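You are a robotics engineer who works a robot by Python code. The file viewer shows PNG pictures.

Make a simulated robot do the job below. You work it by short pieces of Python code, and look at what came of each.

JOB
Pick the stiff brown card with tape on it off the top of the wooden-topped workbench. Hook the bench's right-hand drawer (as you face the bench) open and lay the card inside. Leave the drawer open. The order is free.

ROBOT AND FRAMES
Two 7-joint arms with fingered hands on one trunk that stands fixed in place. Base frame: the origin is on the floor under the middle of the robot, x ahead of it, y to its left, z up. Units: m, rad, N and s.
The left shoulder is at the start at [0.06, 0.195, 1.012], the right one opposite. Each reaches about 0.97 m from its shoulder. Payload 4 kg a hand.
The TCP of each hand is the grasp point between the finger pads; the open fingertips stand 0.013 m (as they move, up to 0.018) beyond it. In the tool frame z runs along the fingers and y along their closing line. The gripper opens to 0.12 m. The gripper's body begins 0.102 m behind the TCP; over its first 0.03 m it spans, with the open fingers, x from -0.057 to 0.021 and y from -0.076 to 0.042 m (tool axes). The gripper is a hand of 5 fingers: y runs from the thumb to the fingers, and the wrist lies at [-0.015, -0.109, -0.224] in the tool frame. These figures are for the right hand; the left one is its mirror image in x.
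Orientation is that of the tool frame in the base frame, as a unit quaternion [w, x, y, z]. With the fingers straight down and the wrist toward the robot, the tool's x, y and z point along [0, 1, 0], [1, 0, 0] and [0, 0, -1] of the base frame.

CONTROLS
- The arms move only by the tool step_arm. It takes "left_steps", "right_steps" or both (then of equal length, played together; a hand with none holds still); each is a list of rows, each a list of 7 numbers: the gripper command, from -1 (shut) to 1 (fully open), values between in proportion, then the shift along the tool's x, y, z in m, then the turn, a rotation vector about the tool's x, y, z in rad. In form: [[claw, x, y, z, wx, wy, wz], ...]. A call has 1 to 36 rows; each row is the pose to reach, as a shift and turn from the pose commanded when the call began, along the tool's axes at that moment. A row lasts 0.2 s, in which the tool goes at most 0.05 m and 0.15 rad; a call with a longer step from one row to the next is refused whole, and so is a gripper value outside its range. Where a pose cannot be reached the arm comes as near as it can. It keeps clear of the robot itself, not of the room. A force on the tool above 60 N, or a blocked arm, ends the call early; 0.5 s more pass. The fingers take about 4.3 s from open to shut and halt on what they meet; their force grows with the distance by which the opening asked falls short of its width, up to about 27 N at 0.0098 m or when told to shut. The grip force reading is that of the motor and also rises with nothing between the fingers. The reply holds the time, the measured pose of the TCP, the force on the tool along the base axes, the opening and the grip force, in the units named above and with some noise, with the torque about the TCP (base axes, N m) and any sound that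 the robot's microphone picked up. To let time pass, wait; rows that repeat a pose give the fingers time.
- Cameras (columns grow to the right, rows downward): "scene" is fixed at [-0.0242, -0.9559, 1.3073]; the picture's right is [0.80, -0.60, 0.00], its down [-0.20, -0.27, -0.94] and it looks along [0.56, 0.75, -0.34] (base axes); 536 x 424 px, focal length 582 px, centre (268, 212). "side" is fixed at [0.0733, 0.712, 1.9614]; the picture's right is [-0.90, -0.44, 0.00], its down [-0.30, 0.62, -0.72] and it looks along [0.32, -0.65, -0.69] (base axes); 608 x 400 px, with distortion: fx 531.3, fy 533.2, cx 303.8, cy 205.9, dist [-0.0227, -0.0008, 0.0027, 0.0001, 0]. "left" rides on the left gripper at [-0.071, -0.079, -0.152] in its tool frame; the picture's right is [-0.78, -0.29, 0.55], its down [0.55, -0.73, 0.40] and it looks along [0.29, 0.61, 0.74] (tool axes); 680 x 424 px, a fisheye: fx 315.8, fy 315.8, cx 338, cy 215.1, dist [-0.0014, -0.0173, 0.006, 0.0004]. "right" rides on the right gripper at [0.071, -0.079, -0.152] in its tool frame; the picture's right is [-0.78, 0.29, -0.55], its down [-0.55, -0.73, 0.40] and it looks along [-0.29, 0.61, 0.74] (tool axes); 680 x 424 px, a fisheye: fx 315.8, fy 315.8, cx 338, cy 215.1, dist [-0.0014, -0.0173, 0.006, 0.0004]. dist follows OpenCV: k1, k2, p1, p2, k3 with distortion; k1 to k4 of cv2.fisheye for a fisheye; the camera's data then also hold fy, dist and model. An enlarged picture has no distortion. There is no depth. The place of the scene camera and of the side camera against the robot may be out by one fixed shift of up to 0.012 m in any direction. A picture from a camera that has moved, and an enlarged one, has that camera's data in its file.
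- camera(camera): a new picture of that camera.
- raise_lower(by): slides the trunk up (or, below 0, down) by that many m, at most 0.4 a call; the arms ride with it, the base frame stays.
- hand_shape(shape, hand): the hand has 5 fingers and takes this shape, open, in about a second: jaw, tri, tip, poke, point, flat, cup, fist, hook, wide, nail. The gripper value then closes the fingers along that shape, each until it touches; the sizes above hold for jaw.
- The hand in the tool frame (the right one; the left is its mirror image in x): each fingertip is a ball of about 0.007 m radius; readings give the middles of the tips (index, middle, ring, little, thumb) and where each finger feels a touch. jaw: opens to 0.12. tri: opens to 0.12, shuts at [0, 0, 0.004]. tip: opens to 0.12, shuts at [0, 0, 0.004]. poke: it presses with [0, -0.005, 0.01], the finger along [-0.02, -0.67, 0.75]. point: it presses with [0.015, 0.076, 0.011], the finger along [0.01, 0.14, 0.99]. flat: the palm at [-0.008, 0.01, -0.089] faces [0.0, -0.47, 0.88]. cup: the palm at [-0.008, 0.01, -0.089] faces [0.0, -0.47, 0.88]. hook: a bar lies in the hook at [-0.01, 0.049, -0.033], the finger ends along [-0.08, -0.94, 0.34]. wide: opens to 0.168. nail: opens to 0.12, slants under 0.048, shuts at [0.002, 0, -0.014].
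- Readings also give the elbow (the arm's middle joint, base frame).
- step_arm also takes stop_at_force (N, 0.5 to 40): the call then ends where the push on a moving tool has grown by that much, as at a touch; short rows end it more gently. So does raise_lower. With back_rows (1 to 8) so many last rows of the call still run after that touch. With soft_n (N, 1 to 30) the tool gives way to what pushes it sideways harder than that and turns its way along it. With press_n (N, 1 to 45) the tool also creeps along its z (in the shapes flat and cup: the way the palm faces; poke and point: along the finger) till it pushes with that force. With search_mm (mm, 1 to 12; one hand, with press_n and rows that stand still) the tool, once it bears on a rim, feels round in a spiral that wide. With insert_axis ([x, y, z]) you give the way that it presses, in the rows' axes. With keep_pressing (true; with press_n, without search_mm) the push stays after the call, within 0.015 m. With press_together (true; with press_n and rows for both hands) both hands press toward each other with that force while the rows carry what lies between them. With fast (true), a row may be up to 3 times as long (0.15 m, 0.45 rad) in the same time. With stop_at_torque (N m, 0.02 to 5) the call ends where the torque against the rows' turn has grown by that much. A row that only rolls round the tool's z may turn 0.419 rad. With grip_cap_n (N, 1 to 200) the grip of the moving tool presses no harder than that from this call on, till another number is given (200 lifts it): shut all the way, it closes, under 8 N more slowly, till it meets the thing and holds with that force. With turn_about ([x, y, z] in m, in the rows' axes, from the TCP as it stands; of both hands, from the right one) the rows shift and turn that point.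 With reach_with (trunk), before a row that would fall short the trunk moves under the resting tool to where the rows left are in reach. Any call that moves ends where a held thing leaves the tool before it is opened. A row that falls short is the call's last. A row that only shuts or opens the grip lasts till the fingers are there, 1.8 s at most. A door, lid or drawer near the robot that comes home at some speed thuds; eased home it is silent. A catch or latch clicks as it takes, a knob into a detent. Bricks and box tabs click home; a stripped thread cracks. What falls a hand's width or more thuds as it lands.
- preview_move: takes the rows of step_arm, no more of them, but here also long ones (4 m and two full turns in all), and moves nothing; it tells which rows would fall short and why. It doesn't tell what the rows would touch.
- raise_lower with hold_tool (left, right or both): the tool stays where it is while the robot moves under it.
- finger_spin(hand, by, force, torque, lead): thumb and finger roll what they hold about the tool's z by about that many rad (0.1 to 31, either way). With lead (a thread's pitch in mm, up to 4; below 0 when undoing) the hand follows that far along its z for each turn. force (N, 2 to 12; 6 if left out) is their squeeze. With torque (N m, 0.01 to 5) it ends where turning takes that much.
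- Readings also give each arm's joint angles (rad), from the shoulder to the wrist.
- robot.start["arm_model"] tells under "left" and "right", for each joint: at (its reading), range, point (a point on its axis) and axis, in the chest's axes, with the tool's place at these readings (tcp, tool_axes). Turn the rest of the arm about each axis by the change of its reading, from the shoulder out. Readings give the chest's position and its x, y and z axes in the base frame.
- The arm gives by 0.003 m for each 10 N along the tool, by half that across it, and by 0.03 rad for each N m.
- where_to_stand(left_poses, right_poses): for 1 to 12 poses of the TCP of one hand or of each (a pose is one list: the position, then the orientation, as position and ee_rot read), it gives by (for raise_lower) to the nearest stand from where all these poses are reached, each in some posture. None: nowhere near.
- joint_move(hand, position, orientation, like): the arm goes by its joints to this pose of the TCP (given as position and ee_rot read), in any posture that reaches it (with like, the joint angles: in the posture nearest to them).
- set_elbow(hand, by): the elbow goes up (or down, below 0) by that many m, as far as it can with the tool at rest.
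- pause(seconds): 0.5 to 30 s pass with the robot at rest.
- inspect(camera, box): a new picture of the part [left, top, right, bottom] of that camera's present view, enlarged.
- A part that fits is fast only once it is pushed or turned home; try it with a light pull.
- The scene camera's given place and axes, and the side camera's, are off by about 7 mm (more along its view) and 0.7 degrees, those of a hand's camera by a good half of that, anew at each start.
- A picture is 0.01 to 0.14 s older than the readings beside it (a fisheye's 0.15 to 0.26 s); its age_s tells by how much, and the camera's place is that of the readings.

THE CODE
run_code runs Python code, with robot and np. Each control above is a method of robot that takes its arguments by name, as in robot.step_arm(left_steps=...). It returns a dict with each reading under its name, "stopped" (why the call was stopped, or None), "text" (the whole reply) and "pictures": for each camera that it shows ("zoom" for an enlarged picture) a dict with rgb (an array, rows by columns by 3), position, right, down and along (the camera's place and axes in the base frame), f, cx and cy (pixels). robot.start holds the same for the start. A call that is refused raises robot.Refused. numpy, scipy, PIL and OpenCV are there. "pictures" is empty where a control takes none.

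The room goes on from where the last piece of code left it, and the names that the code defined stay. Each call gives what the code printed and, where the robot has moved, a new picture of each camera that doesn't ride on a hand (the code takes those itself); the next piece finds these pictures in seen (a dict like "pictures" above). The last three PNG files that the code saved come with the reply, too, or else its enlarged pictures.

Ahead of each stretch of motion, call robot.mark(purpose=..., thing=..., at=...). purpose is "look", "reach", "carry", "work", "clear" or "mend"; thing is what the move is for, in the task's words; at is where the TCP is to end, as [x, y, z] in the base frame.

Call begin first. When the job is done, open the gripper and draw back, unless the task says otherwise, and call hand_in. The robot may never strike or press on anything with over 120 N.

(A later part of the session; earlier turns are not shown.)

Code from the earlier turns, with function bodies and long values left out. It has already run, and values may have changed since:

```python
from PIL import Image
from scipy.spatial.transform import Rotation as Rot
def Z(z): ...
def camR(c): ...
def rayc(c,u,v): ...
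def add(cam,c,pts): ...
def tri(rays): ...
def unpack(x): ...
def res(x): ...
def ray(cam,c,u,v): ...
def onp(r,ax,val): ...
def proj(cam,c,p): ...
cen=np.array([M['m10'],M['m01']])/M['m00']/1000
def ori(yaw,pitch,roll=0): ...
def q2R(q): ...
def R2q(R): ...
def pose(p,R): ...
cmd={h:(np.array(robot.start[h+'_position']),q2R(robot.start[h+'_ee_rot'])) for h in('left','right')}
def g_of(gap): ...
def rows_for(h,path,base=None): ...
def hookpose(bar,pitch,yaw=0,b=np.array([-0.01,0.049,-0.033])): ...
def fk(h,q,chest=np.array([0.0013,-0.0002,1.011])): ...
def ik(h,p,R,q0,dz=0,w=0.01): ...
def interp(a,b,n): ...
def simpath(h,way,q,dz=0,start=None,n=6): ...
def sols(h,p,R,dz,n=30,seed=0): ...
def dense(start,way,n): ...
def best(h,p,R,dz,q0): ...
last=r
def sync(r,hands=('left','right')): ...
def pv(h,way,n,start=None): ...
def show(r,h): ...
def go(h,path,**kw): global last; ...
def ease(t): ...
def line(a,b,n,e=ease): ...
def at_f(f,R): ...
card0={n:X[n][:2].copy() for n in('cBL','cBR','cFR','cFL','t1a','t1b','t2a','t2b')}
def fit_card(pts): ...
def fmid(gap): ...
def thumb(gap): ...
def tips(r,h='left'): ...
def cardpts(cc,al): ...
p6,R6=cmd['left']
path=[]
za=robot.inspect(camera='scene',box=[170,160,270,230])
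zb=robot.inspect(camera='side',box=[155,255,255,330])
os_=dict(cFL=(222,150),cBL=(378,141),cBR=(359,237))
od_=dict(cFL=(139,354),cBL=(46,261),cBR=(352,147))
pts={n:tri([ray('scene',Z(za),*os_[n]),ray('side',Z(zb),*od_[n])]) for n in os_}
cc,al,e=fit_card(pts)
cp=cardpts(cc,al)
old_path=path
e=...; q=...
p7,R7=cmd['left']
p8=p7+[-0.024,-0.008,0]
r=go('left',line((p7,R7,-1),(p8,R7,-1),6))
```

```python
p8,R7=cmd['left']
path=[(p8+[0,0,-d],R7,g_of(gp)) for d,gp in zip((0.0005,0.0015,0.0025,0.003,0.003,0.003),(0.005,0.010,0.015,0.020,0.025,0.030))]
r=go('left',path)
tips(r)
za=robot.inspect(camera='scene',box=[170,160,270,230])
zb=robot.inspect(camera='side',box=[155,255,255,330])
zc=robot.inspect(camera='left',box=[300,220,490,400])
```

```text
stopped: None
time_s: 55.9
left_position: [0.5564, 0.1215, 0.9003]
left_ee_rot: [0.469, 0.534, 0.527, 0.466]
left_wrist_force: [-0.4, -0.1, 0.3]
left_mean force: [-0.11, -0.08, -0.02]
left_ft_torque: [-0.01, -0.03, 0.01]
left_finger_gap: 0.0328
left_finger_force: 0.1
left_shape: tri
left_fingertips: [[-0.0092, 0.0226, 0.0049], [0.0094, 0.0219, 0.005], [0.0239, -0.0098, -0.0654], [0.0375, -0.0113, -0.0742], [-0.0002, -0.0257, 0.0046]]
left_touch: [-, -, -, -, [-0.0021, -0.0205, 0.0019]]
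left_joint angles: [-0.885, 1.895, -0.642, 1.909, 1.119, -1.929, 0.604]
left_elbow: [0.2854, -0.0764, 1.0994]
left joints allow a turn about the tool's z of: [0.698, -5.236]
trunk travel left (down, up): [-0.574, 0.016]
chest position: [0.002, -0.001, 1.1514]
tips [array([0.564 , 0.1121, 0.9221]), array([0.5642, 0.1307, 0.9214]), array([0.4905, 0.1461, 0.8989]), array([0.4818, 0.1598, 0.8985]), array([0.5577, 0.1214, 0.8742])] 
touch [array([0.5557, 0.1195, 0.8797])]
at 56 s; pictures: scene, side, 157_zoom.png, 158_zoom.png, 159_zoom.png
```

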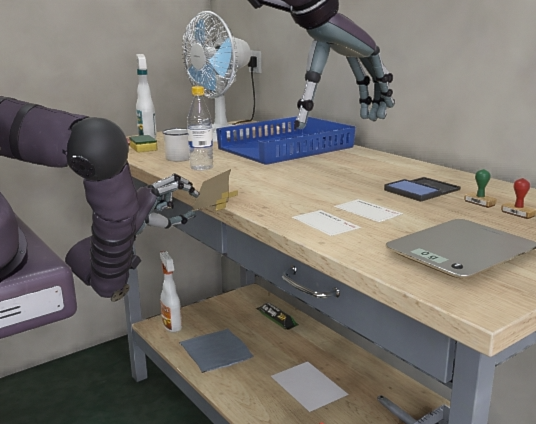

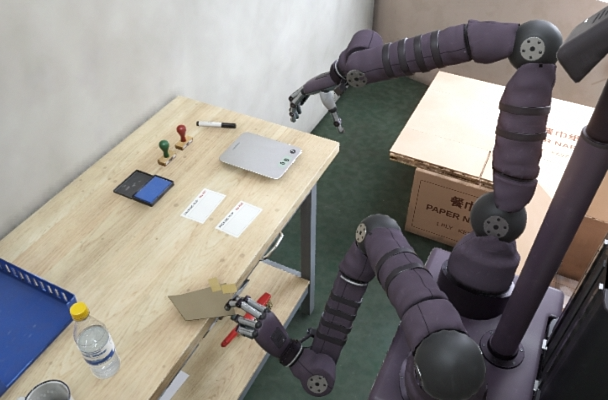

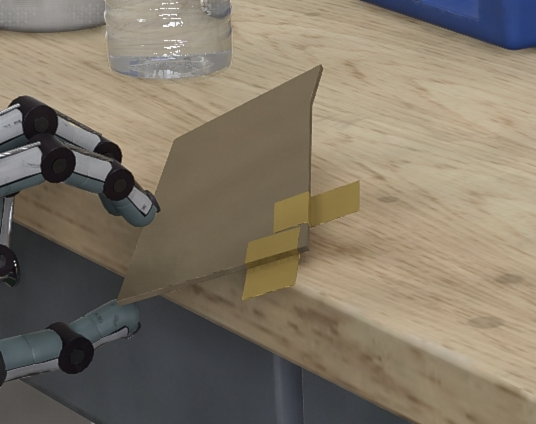

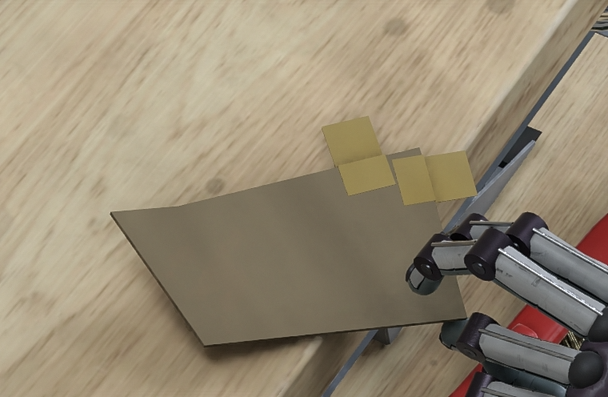

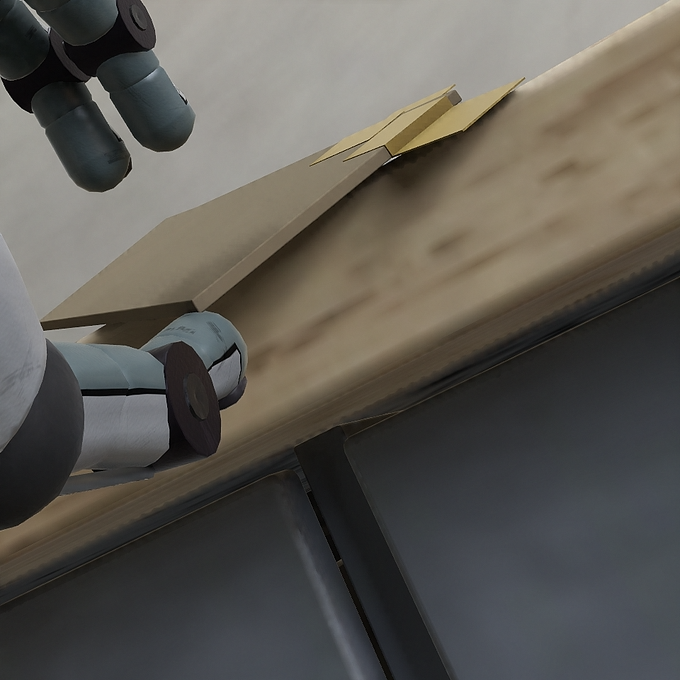

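```python
p9,R7=cmd['left']; g9=g_of(0.03)
r=go('left',line((p9,R7,g9),(p9+[0,0,0.016],R7,g9),6))
tips(r)
za=robot.inspect(camera='scene',box=[170,160,270,230])
zb=robot.inspect(camera='side',box=[155,255,255,330])
zc=robot.inspect(camera='left',box=[300,220,490,400])
```

```text
stopped: None
time_s: 58.0
left_position: [0.5558, 0.1226, 0.9156]
left_ee_rot: [0.469, 0.534, 0.527, 0.466]
left_wrist_force: [-0.4, 0.5, 0.0]
left_ft_torque: [-0.03, -0.04, 0.01]
left_finger_gap: 0.0295
left_finger_force: 0.1
left_shape: tri
left_fingertips: [[-0.0092, 0.0226, 0.0049], [0.0094, 0.0219, 0.005], [0.0239, -0.0098, -0.0654], [0.0375, -0.0113, -0.0742], [0.0007, -0.0232, 0.0039]]
left_touch: [-, -, -, -, [-0.0004, -0.0158, 0.0037]]
left_joint angles: [-0.902, 1.862, -0.649, 1.955, 1.114, -1.925, 0.616]
left_elbow: [0.2813, -0.0812, 1.1149]
left joints allow a turn about the tool's z of: [0.873, -5.236]
trunk travel left (down, up): [-0.574, 0.016]
chest position: [0.002, -0.001, 1.1514]
tips [array([0.5634, 0.1132, 0.9374]), array([0.5636, 0.1318, 0.9367]), array([0.4899, 0.1472, 0.9142]), array([0.4812, 0.1609, 0.9138]), array([0.5568, 0.1234, 0.8921])] 
touch [array([0.5575, 0.1222, 0.8995])]
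at 58 s; pictures: scene, side, 162_zoom.png, 163_zoom.png, 164_zoom.png
```

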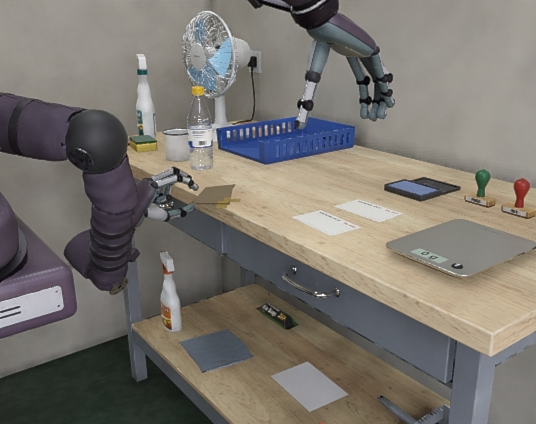

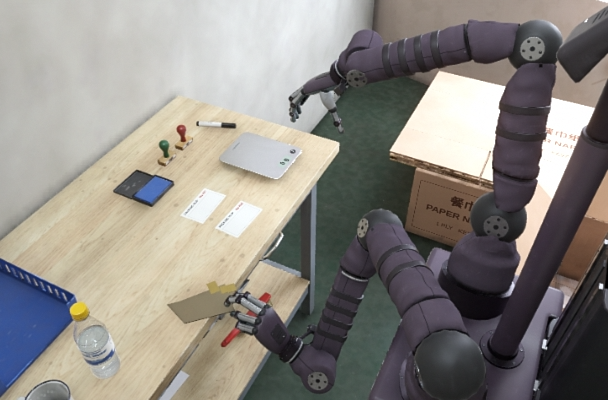

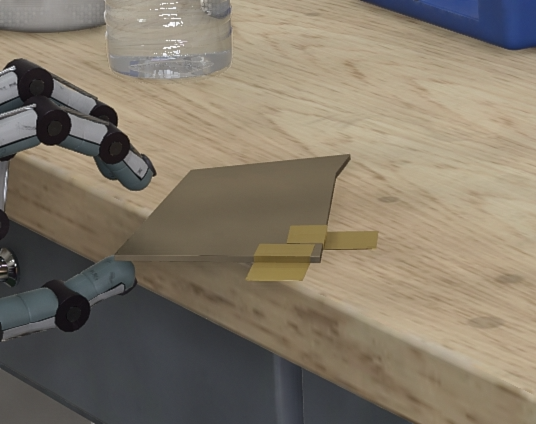

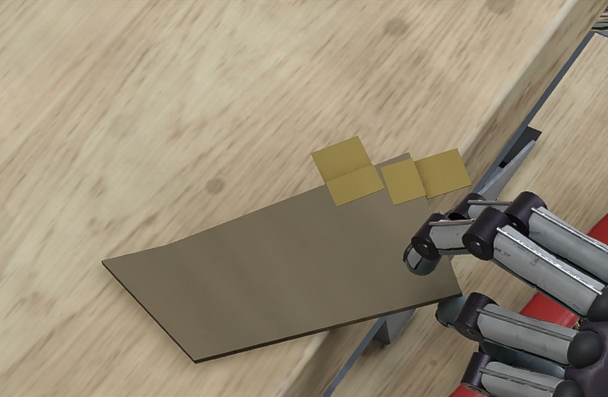

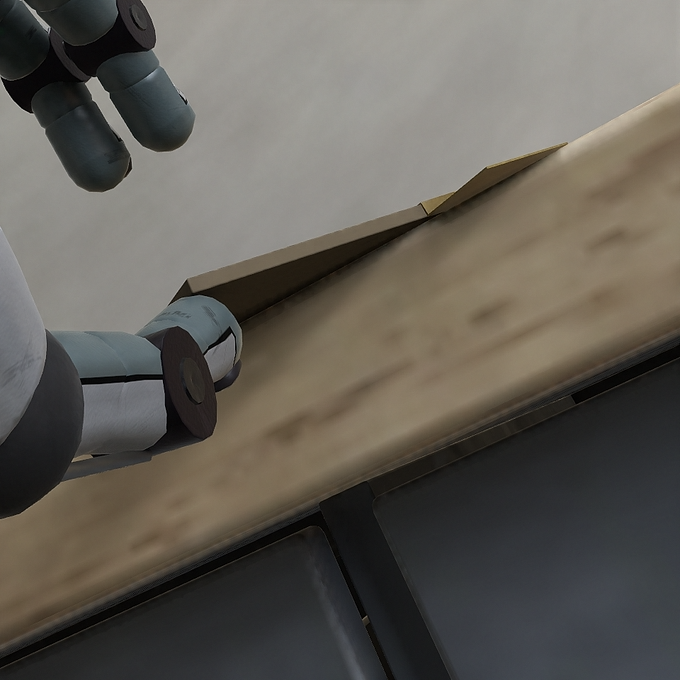

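```python
os_=dict(cFL=(191,170),cBL=(350,155),cFR=(113,255),cBR=(321,257))
od_=dict(cFL=(195,361),cBL=(101,261),cFR=(461,293),cBR=(409,152))
pts={n:tri([ray('scene',Z(za),*os_[n]),ray('side',Z(zb),*od_[n])]) for n in os_}
cc,al,e=fit_card(pts); print(pts,cc,al,e); cp=cardpts(cc,al); print(cp)
os_=dict(cFL=(174,140),cBL=(320,64),cFR=(118,297),cBR=(306,245))
od_=dict(cFL=(204,344),cBL=(109,212),cFR=(466,318),cBR=(419,148))
pts={n:tri([ray('scene',Z(za),*os_[n]),ray('side',Z(zb),*od_[n])]) for n in os_}
print('tilted',pts)
```

```text
{'cFL': array([0.6395, 0.2041, 0.9047]), 'cBL': array([0.7085, 0.1796, 0.9047]), 'cFR': array([0.5538, 0.1215, 0.9045]), 'cBR': array([0.6181, 0.0648, 0.9048])} [0.6282 0.14  ] -32.753711673654934 0.0005373662011953217
{'cBL': array([0.7085, 0.1797]), 'cBR': array([0.6179, 0.0653]), 'cFR': array([0.5541, 0.1213]), 'cFL': array([0.6394, 0.2036]), 't1a': array([0.583 , 0.0665]), 't1b': array([0.6001, 0.0513]), 't2a': array([0.6457, 0.0662]), 't2b': array([0.6599, 0.0846]), 'kink': array([0.6862, 0.1585])}
tilted {'cFL': array([0.6318, 0.2033, 0.9207]), 'cBL': array([0.6943, 0.1797, 0.9496]), 'cFR': array([0.5539, 0.1211, 0.8858]), 'cBR': array([0.6115, 0.065 , 0.9114])}
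at 58 s; pictures: none, as the robot has not moved
```

```python
za_prev=za
p9,R7=cmd['left']
robot.mark(purpose='mend',thing='stiff brown card with tape on it',at=[0.581,0.122,0.901])
r=go('left',[(p9+[d,0,0],R7,g9) for d in (0.002,0.0055,0.009)],stop_at_force=5)
tips(r)
za=robot.inspect(camera='scene',box=[170,160,270,230])
zc=robot.inspect(camera='left',box=[300,220,490,400])
```

```text
stopped: None
time_s: 59.2
left_position: [0.5667, 0.123, 0.9152]
left_ee_rot: [0.47, 0.533, 0.527, 0.467]
left_wrist_force: [0.6, 0.8, 0.1]
left_ft_torque: [0.03, 0.01, -0.04]
left_finger_gap: 0.0296
left_finger_force: 0.0
left_shape: tri
left_fingertips: [[-0.0092, 0.0226, 0.0049], [0.0094, 0.0219, 0.005], [0.0239, -0.0098, -0.0654], [0.0375, -0.0113, -0.0742], [0.0005, -0.0229, 0.0048]]
left_touch: [-, -, -, -, [-0.0015, -0.0159, 0.0023]]
left_joint angles: [-0.895, 1.861, -0.665, 1.934, 1.096, -1.906, 0.604]
left_elbow: [0.2876, -0.0761, 1.1119]
left joints allow a turn about the tool's z of: [2.094, -5.236]
trunk travel left (down, up): [-0.574, 0.016]
chest position: [0.0021, -0.001, 1.1514]
tips [array([0.5743, 0.1137, 0.937 ]), array([0.5744, 0.1323, 0.9363]), array([0.5008, 0.1475, 0.9136]), array([0.492 , 0.1612, 0.9132]), array([0.5687, 0.1235, 0.8919])] 
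touch [array([0.567 , 0.1215, 0.8991])]
at 59 s; pictures: scene, side, 167_zoom.png, 168_zoom.png
```

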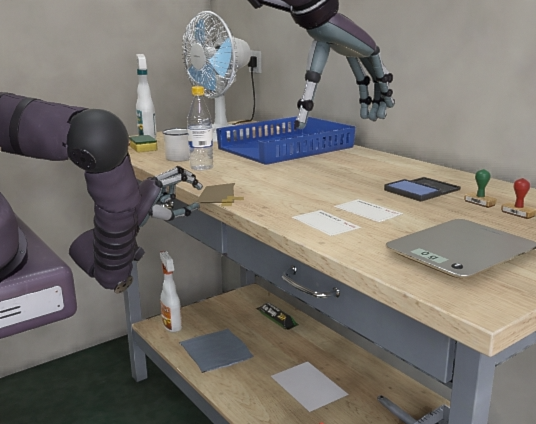

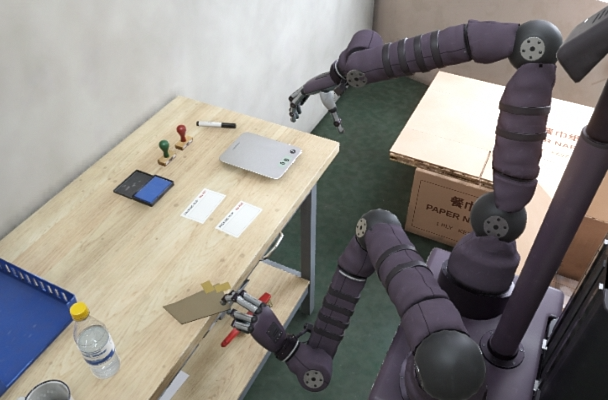

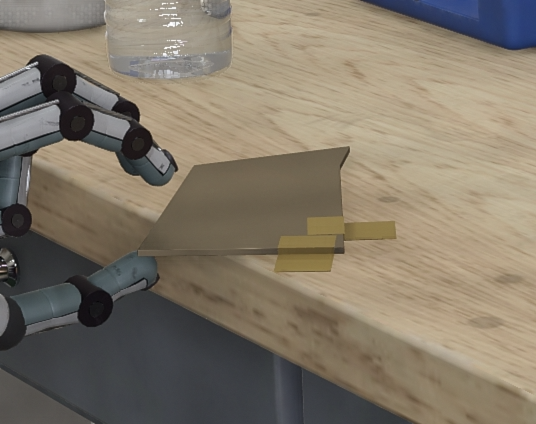

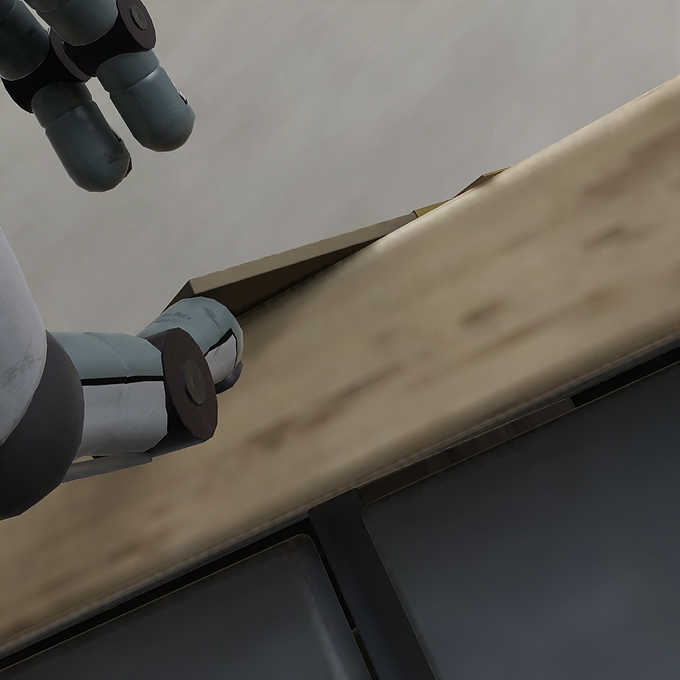

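```python
zb=robot.inspect(camera='side',box=[155,255,255,330]); za_prev,zb_prev=za,zb
p9,R7=cmd['left']
r=go('left',[(p9+[0,0,-d],R7,g9) for d in (0.004,)])
tips(r)
za=robot.inspect(camera='scene',box=[170,160,270,230])
zb=robot.inspect(camera='side',box=[155,255,255,330])
zc=robot.inspect(camera='left',box=[300,220,490,400])
Image.fromarray(np.vstack([Z(zb_prev)['rgb'],Z(zb)['rgb']])).save('d.png'); Image.fromarray(Z(za)['rgb']).save('s.png'); Image.fromarray(Z(zc)['rgb']).save('l.png')
```

```text
stopped: None
time_s: 60.1
left_position: [0.5663, 0.1225, 0.9124]
left_ee_rot: [0.469, 0.532, 0.528, 0.467]
left_wrist_force: [0.8, -0.4, 0.5]
left_ft_torque: [-0.05, 0.01, 0.02]
left_finger_gap: 0.0295
left_finger_force: 0.0
left_shape: tri
left_fingertips: [[-0.0092, 0.0226, 0.0049], [0.0094, 0.0219, 0.005], [0.0239, -0.0098, -0.0654], [0.0375, -0.0113, -0.0742], [0.0005, -0.0229, 0.0048]]
left_touch: [-, -, -, -, [-0.0011, -0.0163, 0.0032]]
left_joint angles: [-0.89, 1.868, -0.663, 1.923, 1.098, -1.909, 0.6]
left_elbow: [0.284, -0.0789, 1.1104]
left joints allow a turn about the tool's z of: [2.094, -5.236]
trunk travel left (down, up): [-0.574, 0.016]
chest position: [0.0021, -0.001, 1.1514]
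tips [array([0.5739, 0.1132, 0.9342]), array([0.574 , 0.1318, 0.9335]), array([0.5003, 0.1468, 0.9108]), array([0.4915, 0.1605, 0.9104]), array([0.5682, 0.123 , 0.8891])] 
touch [array([0.5675, 0.1214, 0.8958])]
at 60 s; pictures: scene, side, d.png, s.png, l.png
```

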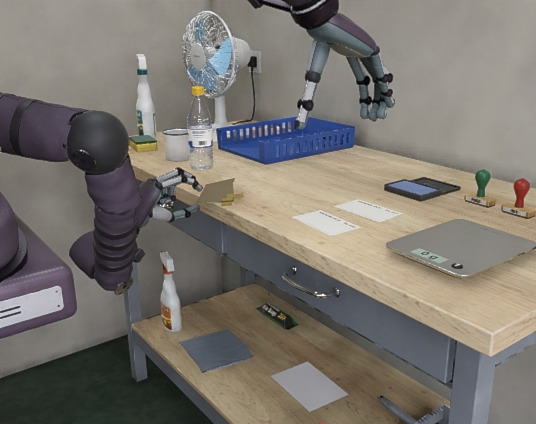

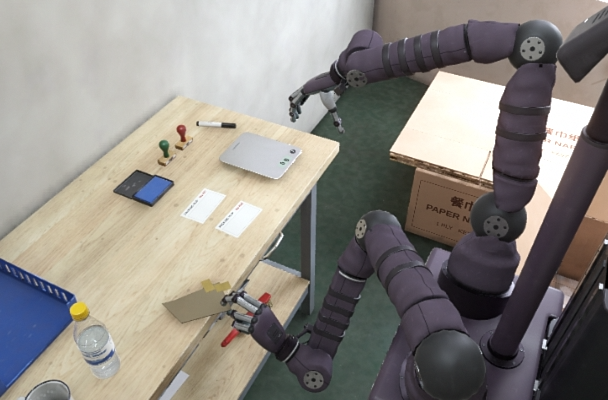

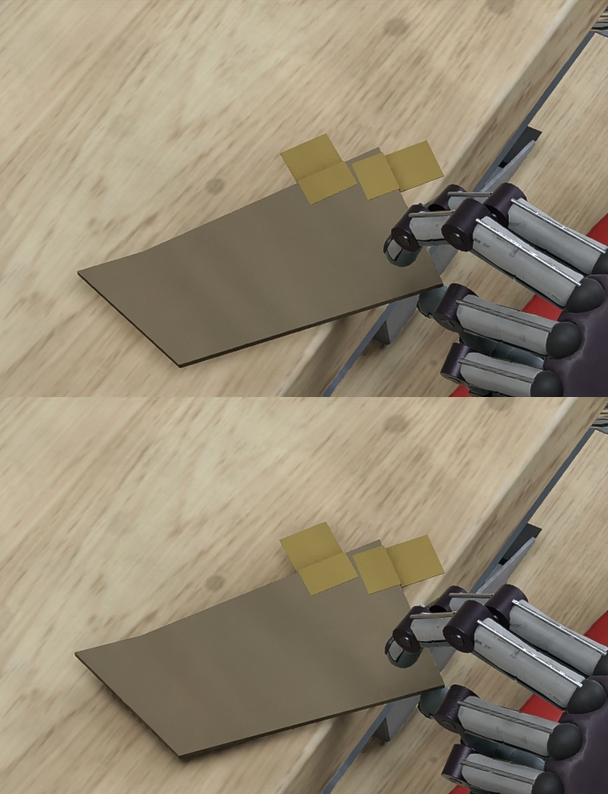

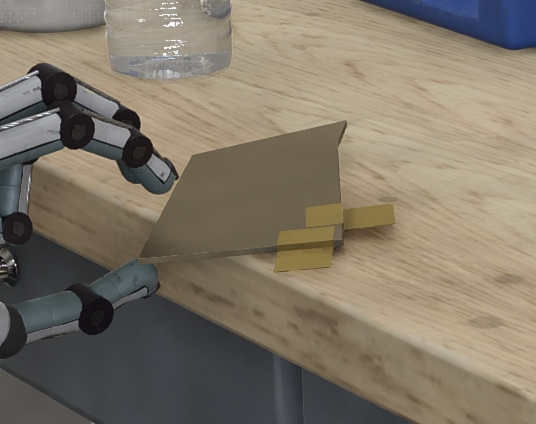

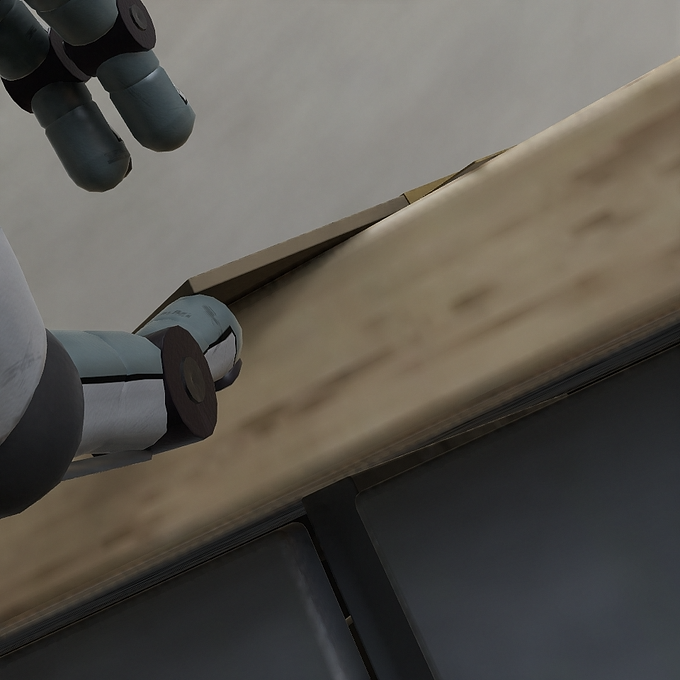

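```python
p9,R7=cmd['left']
tb=p9+R7.apply(thumb(0.03))
gaps=[0.035,0.04,0.045,0.05,0.055,0.06,0.065]
r=go('left',[(tb-R7.apply(thumb(gp)),R7,g_of(gp)) for gp in gaps])
tips(r)
za=robot.inspect(camera='scene',box=[170,160,270,230])
zb=robot.inspect(camera='side',box=[155,255,255,330])
zc=robot.inspect(camera='left',box=[300,220,490,400])
```

```text
stopped: None
time_s: 62.1
left_position: [0.5675, 0.1236, 0.9303]
left_ee_rot: [0.469, 0.533, 0.528, 0.467]
left_wrist_force: [-0.8, -0.7, -0.2]
left_ft_torque: [0.0, -0.01, -0.02]
left_finger_gap: 0.0666
left_finger_force: 0.0
left_shape: tri
left_fingertips: [[-0.0089, 0.0385, 0.0063], [0.0091, 0.0392, 0.005], [0.0239, -0.0098, -0.0654], [0.0375, -0.0113, -0.0742], [0.0009, -0.0421, 0.0045]]
left_touch: [-, -, -, -, [-0.0025, -0.035, 0.0029]]
left_joint angles: [-0.909, 1.831, -0.677, 1.967, 1.086, -1.897, 0.609]
left_elbow: [0.2832, -0.0776, 1.124]
left joints allow a turn about the tool's z of: [2.094, -5.236]
trunk travel left (down, up): [-0.574, 0.016]
chest position: [0.0021, -0.001, 1.1514]
tips [array([0.5785, 0.1145, 0.9677]), array([0.5774, 0.1325, 0.9686]), array([0.5016, 0.148 , 0.9288]), array([0.4927, 0.1616, 0.9284]), array([0.5667, 0.1246, 0.888 ])] 
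touch [array([0.566 , 0.1212, 0.8952])]
at 62 s; pictures: scene, side, 177_zoom.png, 178_zoom.png, 179_zoom.png
```

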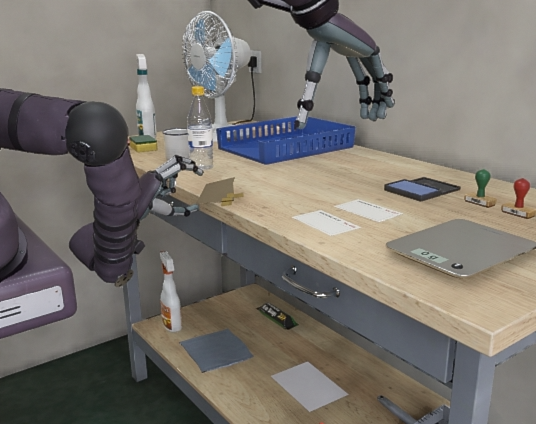

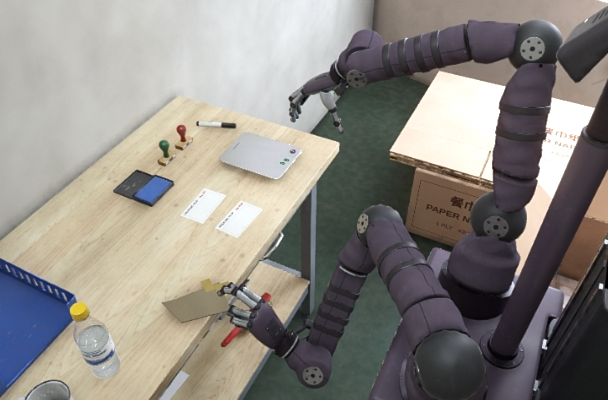

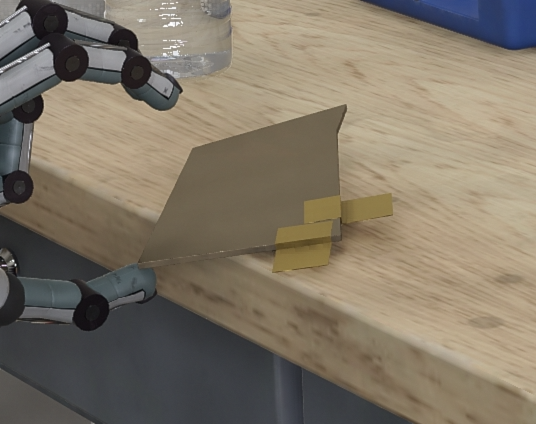

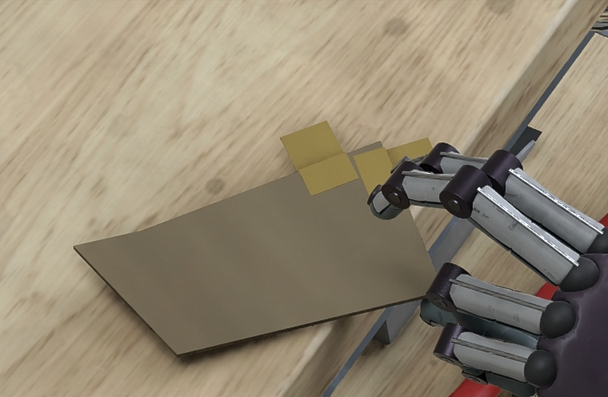

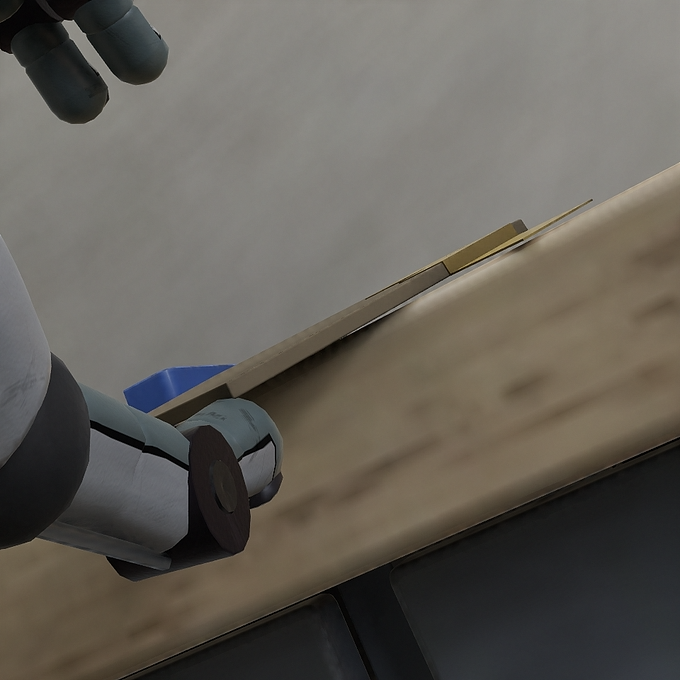

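```python
p9,R7=cmd['left']
tb=p9+R7.apply(thumb(0.065)); print(tb)
gaps=[0.06,0.055,0.05,0.045,0.04,0.035,0.03,0.025,0.02,0.015,0.010]
path=[]
for i,gp in enumerate(gaps):
    t=tb+[0,0,0.0055*min(1,(i+1)/4)]
    path.append((t-R7.apply(thumb(gp)),R7,g_of(gp)))
pe=path[-1][0]+[0,0,-0.002]; path+=[(pe,R7,-1),(pe,R7,-1)]; print(pe)
robot.mark(purpose='reach',thing='stiff brown card with tape on it',at=[float(a) for a in pe])
r=go('left',path)
tips(r)
za=robot.inspect(camera='scene',box=[170,160,270,230])
zb=robot.inspect(camera='side',box=[155,255,255,330])
zc=robot.inspect(camera='left',box=[320,255,385,325])
```

```text
[0.5673 0.1245 0.8889]
[0.5652 0.1245 0.9058]
stopped: None
time_s: 65.3
left_position: [0.5634, 0.1247, 0.9038]
left_ee_rot: [0.47, 0.531, 0.527, 0.469]
left_wrist_force: [0.1, 0.3, 1.0]
left_ft_torque: [-0.01, -0.17, 0.02]
left_finger_gap: 0.0046
left_finger_force: 27.4
left_shape: tri
left_fingertips: [[-0.0079, 0.0097, 0.0031], [0.0093, 0.0086, 0.0029], [0.0244, -0.006, -0.0776], [0.038, -0.007, -0.0843], [-0.0014, -0.0026, 0.0013]]
left_touch: [[-0.0084, 0.0044, 0.0043], [0.0049, 0.0049, 0.0098], -, -, [-0.0024, 0.0023, 0.0002]]
left_joint angles: [-0.878, 1.883, -0.656, 1.908, 1.105, -1.923, 0.599]
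left_elbow: [0.2857, -0.0727, 1.1046]
left joints allow a turn about the tool's z of: [0.873, -5.236]
trunk travel left (down, up): [-0.574, 0.016]
chest position: [0.002, -0.001, 1.1514]
tips [array([0.5676, 0.1168, 0.913 ]), array([0.5673, 0.134 , 0.912 ]), array([0.4858, 0.1495, 0.9071]), array([0.4791, 0.1631, 0.907 ]), array([0.5644, 0.1233, 0.9011])] 
touch [array([0.5681, 0.1163, 0.9076]), array([0.5737, 0.1295, 0.9075]), array([0.5639, 0.1223, 0.9061])]
at 65 s; pictures: scene, side, 182_zoom.png, 183_zoom.png, 184_zoom.png
```

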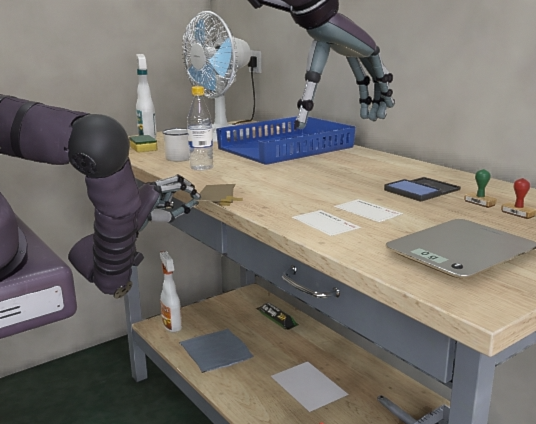

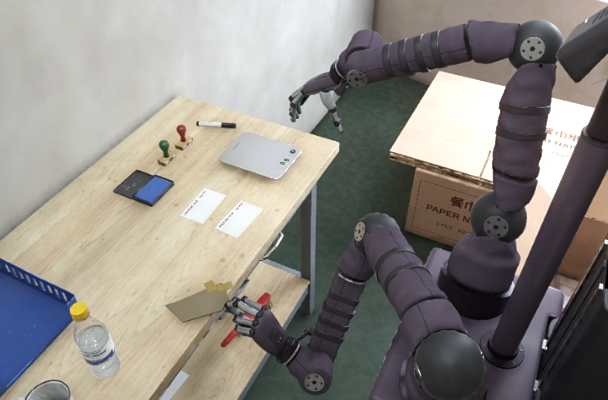

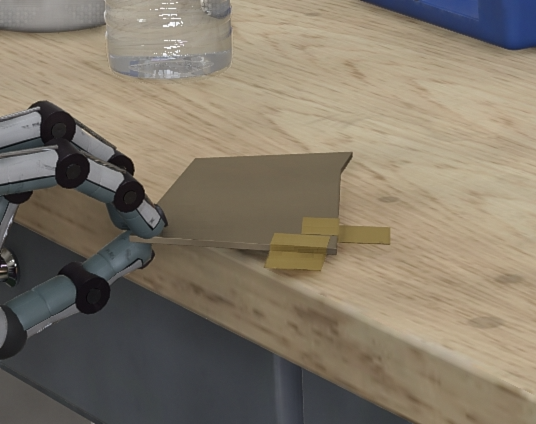

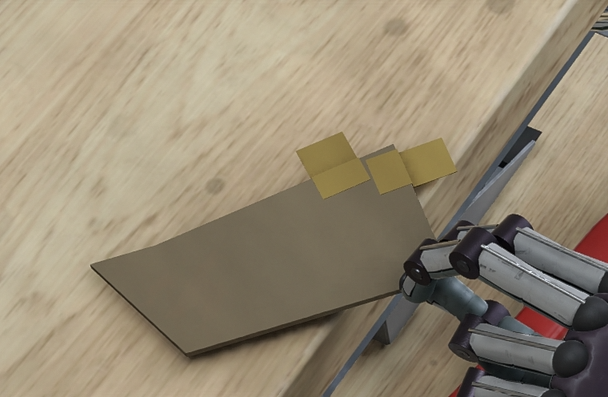

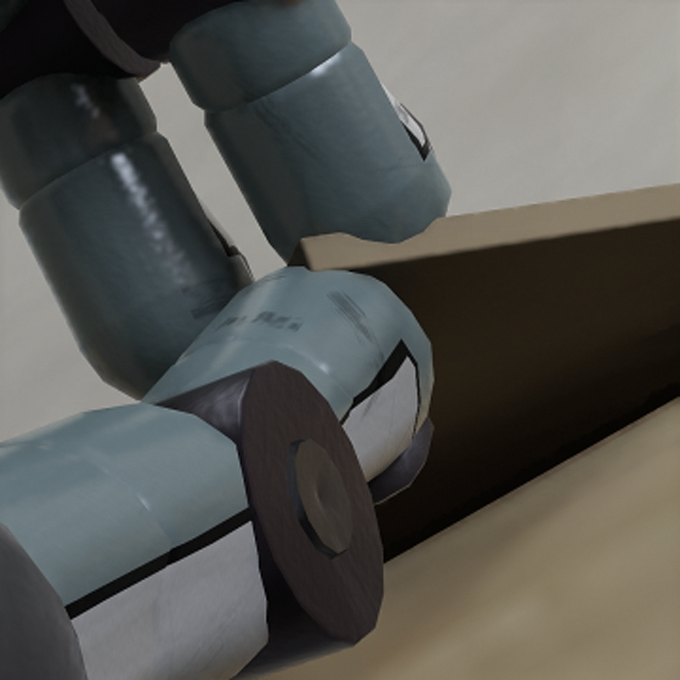

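```python
p9,R7=cmd['left']
robot.mark(purpose='carry',thing='stiff brown card with tape on it',at=[0.60,0.13,1.05])
r=go('left',line((p9,R7,-1),(p9+[0.008,0,0.04],R7,-1),7,e=lambda t:t**1.5))
tips(r)
za=robot.inspect(camera='scene',box=[170,150,270,220])
zc=robot.inspect(camera='left',box=[320,255,385,325])
```

```text
stopped: None
time_s: 67.2
left_position: [0.5707, 0.1239, 0.9467]
left_ee_rot: [0.469, 0.533, 0.527, 0.467]
left_wrist_force: [0.3, 0.0, 0.3]
left_ft_torque: [0.04, -0.08, -0.02]
left_finger_gap: 0.0031
left_finger_force: 27.0
left_shape: tri
left_fingertips: [[-0.0092, 0.0084, 0.0045], [0.0072, 0.0094, 0.0035], [0.0244, -0.006, -0.0776], [0.038, -0.006, -0.0834], [-0.0027, -0.0014, 0.0005]]
left_touch: [[-0.0083, 0.0051, 0.0032], [0.0042, 0.0055, 0.009], -, -, [-0.0035, 0.0031, 0.0018]]
left_joint angles: [-0.923, 1.792, -0.691, 2.002, 1.068, -1.888, 0.611]
left_elbow: [0.2823, -0.084, 1.1363]
left joints allow a turn about the tool's z of: [2.269, -5.236]
trunk travel left (down, up): [-0.574, 0.016]
chest position: [0.002, -0.001, 1.1514]
tips [array([0.5761, 0.1146, 0.9544]), array([0.5754, 0.131 , 0.9556]), array([0.4932, 0.1489, 0.9504]), array([0.4875, 0.1626, 0.9512]), array([0.571 , 0.1212, 0.9452])] 
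touch [array([0.5744, 0.1156, 0.9513]), array([0.5803, 0.128 , 0.9511]), array([0.5728, 0.1204, 0.9495])]
at 67 s; pictures: scene, side, 187_zoom.png, 188_zoom.png
```

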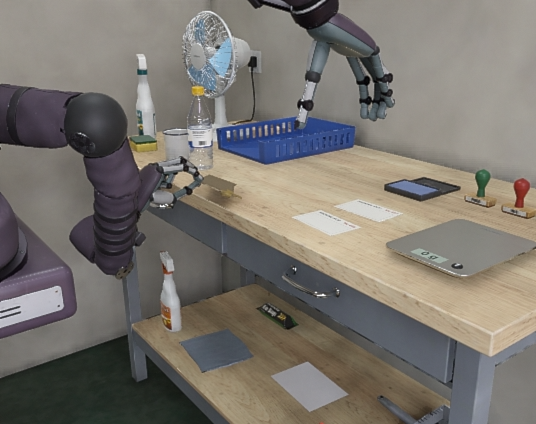

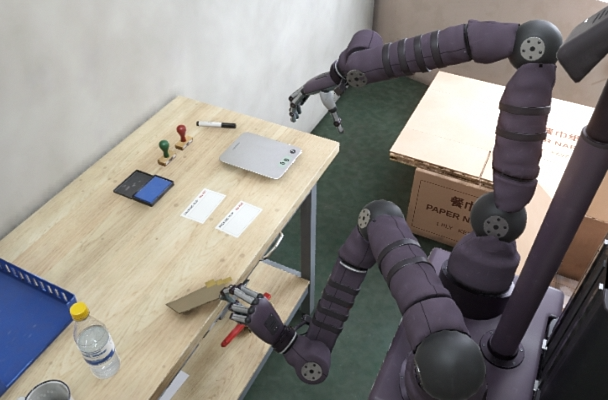

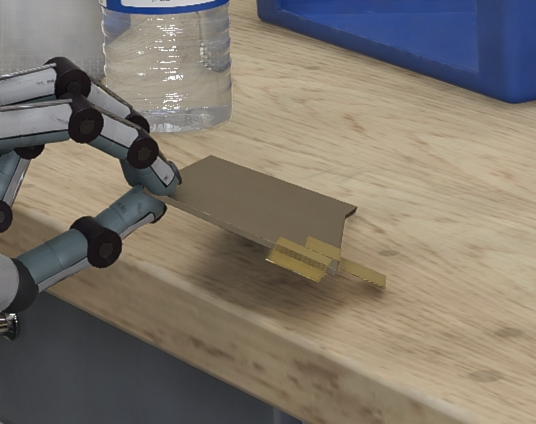

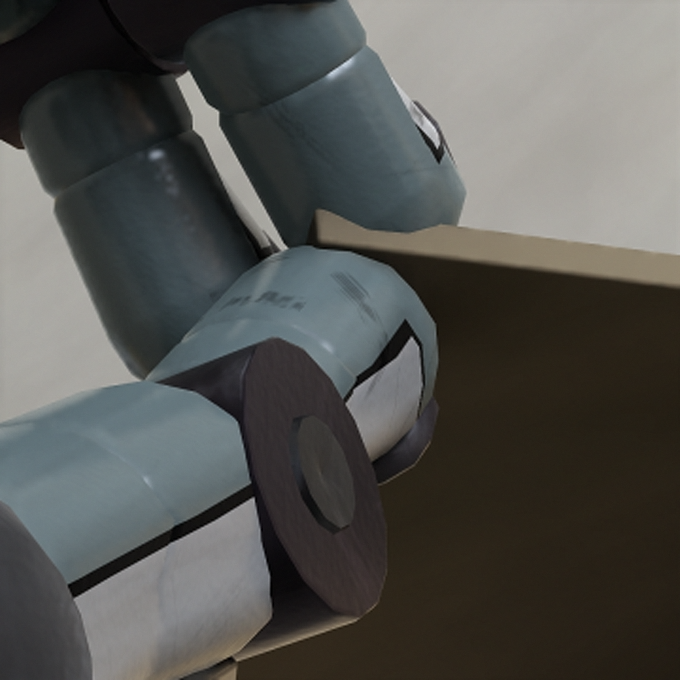

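```python
p9,R7=cmd['left']
r=go('left',line((p9,R7,-1),(p9+[0.025,0,0.06],R7,-1),7))
tips(r)
za=robot.inspect(camera='scene',box=[170,130,280,210])
zc=robot.inspect(camera='left',box=[320,255,385,325])
```

```text
stopped: None
time_s: 69.1
left_position: [0.5967, 0.1234, 1.0062]
left_ee_rot: [0.467, 0.532, 0.53, 0.467]
left_wrist_force: [0.1, 0.0, 0.6]
left_ft_torque: [-0.01, 0.0, -0.01]
left_finger_gap: 0.0043
left_finger_force: 26.5
left_shape: tri
left_fingertips: [[-0.0083, 0.0108, 0.0054], [0.0099, 0.0059, 0.0029], [0.0246, -0.0058, -0.0781], [0.038, -0.006, -0.0834], [-0.0013, -0.0013, -0.0001]]
left_touch: [[-0.008, 0.007, 0.0028], [0.0079, 0.0037, 0.0106], -, -, [-0.0024, 0.0028, 0.0037]]
left_joint angles: [-1.03, 1.724, -0.819, 2.073, 1.037, -1.731, 0.639]
left_elbow: [0.2582, -0.0968, 1.1727]
left joints allow a turn about the tool's z of: [2.443, -3.665]
trunk travel left (down, up): [-0.574, 0.016]
chest position: [0.0025, -0.0013, 1.1521]
tips [array([0.6034, 0.1151, 1.0162]), array([0.6004, 0.1333, 1.0117]), array([0.5186, 0.1482, 1.0105]), array([0.5133, 0.1616, 1.011 ]), array([0.5964, 0.1221, 1.0049])] 
touch [array([0.6004, 0.1154, 1.0128]), array([0.6077, 0.1313, 1.0085]), array([0.6007, 0.121 , 1.0085])]
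at 69 s; pictures: scene, side, 191_zoom.png, 192_zoom.png
```

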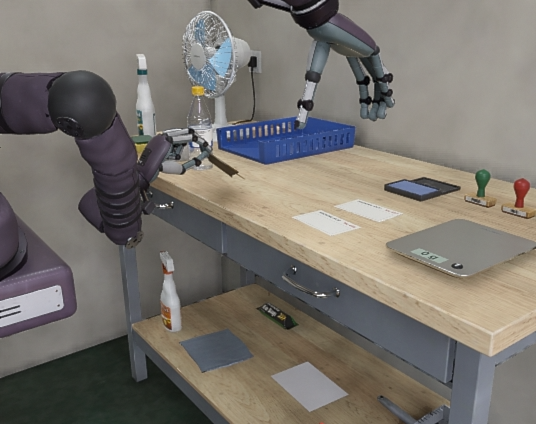

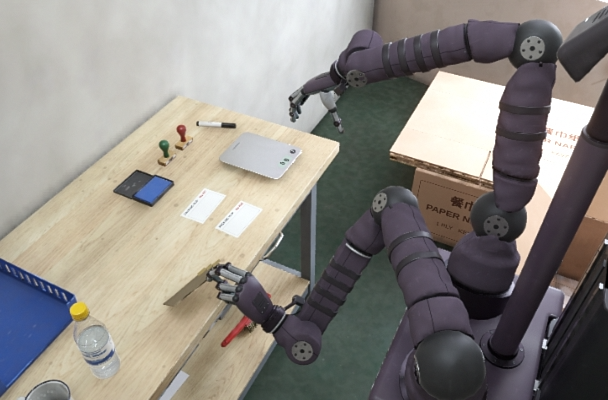

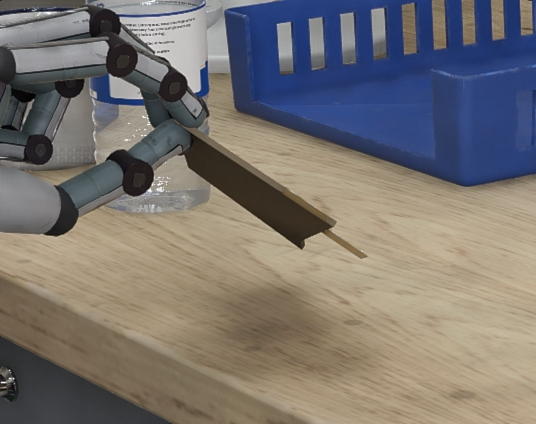

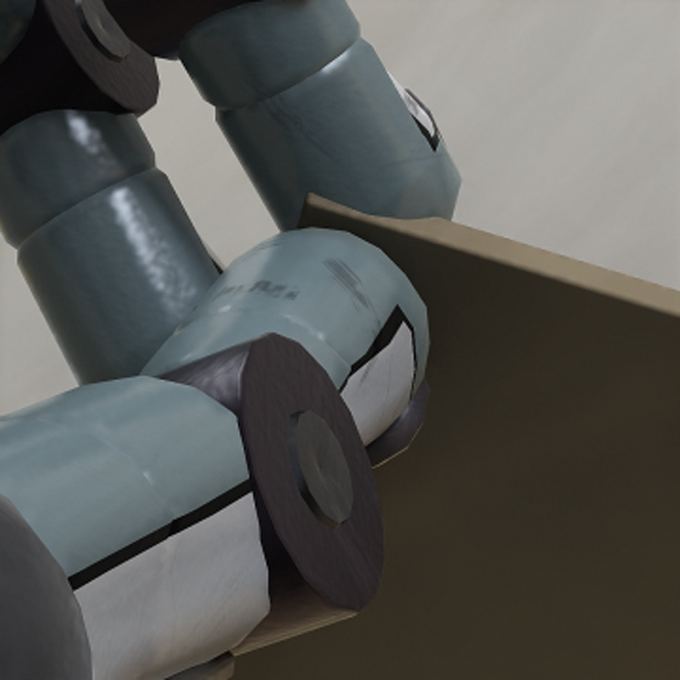

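```python
robot.mark(purpose='reach',thing="handle of the bench's right-hand drawer",at=[0.60,-0.169,0.745])
r=robot.hand_shape(shape='hook',hand='right'); last=r
show(r,'right'); sync(r,('right',))
zh=robot.inspect(camera='scene',box=[280,10,420,130])
zh2=robot.inspect(camera='side',box=[270,55,370,140])
zb=robot.inspect(camera='side',box=[150,240,250,320])
```

```text
stopped: None
time_s: 70.7
right_position: [0.5553, -0.3326, 1.1527]
right_ee_rot: [-0.001, 0.708, 0.707, -0.001]
right_wrist_force: [0.3, 0.0, -0.1]
right_ft_torque: [-0.01, 0.0, 0.03]
right_finger_gap: 0.0401
right_finger_force: 0.0
right_shape: hook
right_fingertips: [[0.0073, 0.0402, -0.0145], [-0.0097, 0.0447, -0.0069], [-0.0274, 0.0372, -0.0136], [-0.0458, 0.0281, -0.0309], [0.0565, 0.0667, -0.0472]]
right_joint angles: [-0.024, 0.0, -0.051, 2.019, -0.562, 0.51, 0.267]
right_elbow: [0.1018, -0.3165, 1.4822]
trunk travel left (down, up): [-0.574, 0.016]
chest position: [0.0025, -0.0013, 1.152]
at 71 s; pictures: scene, side, 195_zoom.png, 196_zoom.png, 197_zoom.png
```

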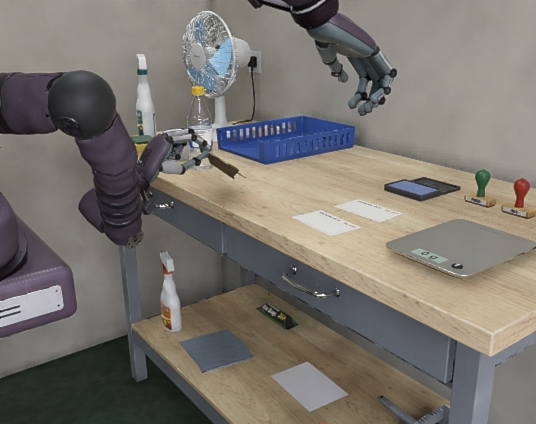

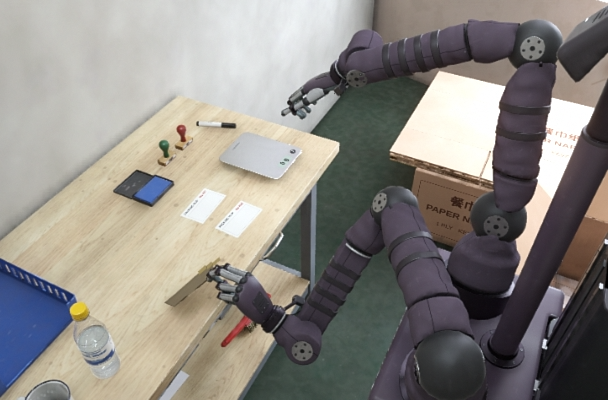

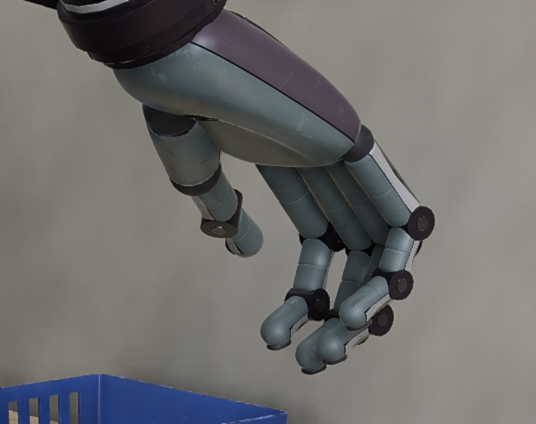

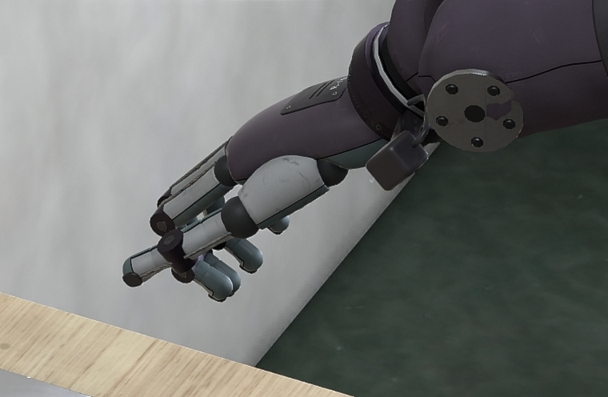

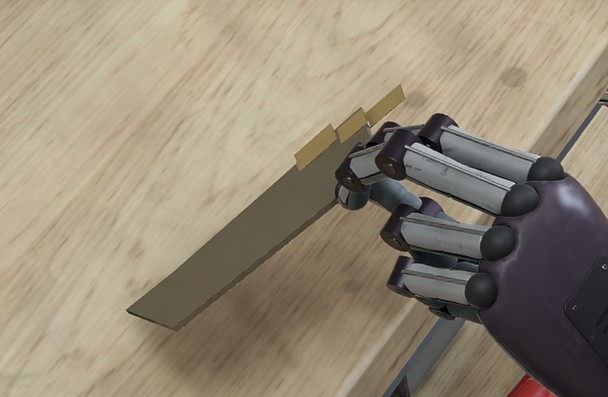

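```python
pr,Rr_=cmd['right']
def totool(uv,xt):
    w=onp(ray('scene',Z(zh),*uv),1,pr[1]+xt); return Rr_.inv().apply(w-pr)
for nm,uv,xt in (('iTip',(276,331),0.0073),('mTip',(311,355),-0.0097),('rTip',(332,348),-0.0274),('lTip',(353,314),-0.0458),('iDIP',(318,304),-0.001),('iPIP',(335,238),-0.001),('rDIP',(381,320),-0.0355),('lDIP',(400,285),-0.054),('lPIP',(421,222),-0.054),('lMCP',(356,143),-0.046)):
    print(nm,totool(uv,xt))
pts={'cBL':tri([ray('scene',Z(za),304,247),ray('side',Z(zb),126,310)]),'cFL':tri([ray('scene',Z(za),188,163),ray('side',Z(zb),177,329)]),'cBR':tri([ray('scene',Z(za),336,222),ray('side',Z(zb),361,107)]),'t2a':tri([ray('scene',Z(za),368,257),ray('side',Z(zb),331,123)])}
print(pts)
A=np.array([np.r_[card0[n]-cen,0] for n in('cBL','cFL','cBR')]); B=np.array([pts[n] for n in('cBL','cFL','cBR')])
Rc,rs=Rot.align_vectors(B-B.mean(0),A-A.mean(0)); cw=B.mean(0)-Rc.apply(A.mean(0)); print(rs,'normal',Rc.apply([0,0,1]),'apex',cw+Rc.apply(np.r_[card0['cFR']-cen,0]))
pl_,Rl_=np.array(r['left_position']),q2R(r['left_ee_rot'])
card_tool={n:Rl_.inv().apply(cw-[0,0,0.002]+Rc.apply(np.r_[v-cen,0])-pl_) for n,v in card0.items()}; card_n=Rl_.inv().apply(Rc.apply([0,0,1])); print(card_tool,card_n)
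print(r['left_fingertips'],r['left_touch'])
```

```text
iTip [ 0.0074  0.0392 -0.0174]
mTip [-0.0096  0.0435 -0.0089]
rTip [-0.0273  0.0375 -0.0147]
lTip [-0.0458  0.0294 -0.0314]
iDIP [-0.0009  0.0553 -0.0282]
iPIP [-0.0009  0.0637 -0.0552]
rDIP [-0.0354  0.0572 -0.0252]
lDIP [-0.0539  0.047  -0.0422]
lPIP [-0.0539  0.0572 -0.0663]
lMCP [-0.046   0.0261 -0.0979]
{'cBL': array([0.7062, 0.1871, 0.9219]), 'cFL': array([0.6527, 0.2079, 0.9683]), 'cBR': array([0.6466, 0.0655, 0.972 ]), 't2a': array([0.6652, 0.0678, 0.9521])}
0.0028328507488201843 normal [ 0.6533 -0.0084  0.7571] apex [0.594  0.1157 1.0179]
{'cBL': array([ 0.0651, -0.0722,  0.1199]), 'cBR': array([-0.0574, -0.0289,  0.0534]), 'cFR': array([-0.0077,  0.0093, -0.0039]), 'cFL': array([ 0.0823, -0.0329,  0.0608]), 't1a': array([-0.0596, -0.0097,  0.0244]), 't1b': array([-0.073 , -0.02  ,  0.0398]), 't2a': array([-0.0538, -0.0442,  0.0765]), 't2b': array([-0.0342, -0.0509,  0.0868]), 'kink': array([ 0.0419, -0.0611,  0.103 ])} [-0.0054  0.8337  0.5521]
[[-0.0053, 0.0108, 0.005], [0.0106, 0.0044, 0.0019], [0.0246, -0.0058, -0.0781], [0.038, -0.006, -0.0834], [-0.0019, 0.0006, -0.0003]] [[-0.0056, 0.0083, 0.0024], [0.0072, 0.0035, 0.0083], None, None, [-0.0014, 0.0025, 0.0033]]
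at 71 s; pictures: none, as the robot has not moved
```

```python
za=robot.inspect(camera='scene',box=[170,130,280,210])
zc=robot.inspect(camera='left',box=[320,255,385,325])
zr_=robot.inspect(camera='right',box=[20,70,80,140])
```

```text
at 71 s; pictures: 199_zoom.png, 200_zoom.png, 201_zoom.png
```

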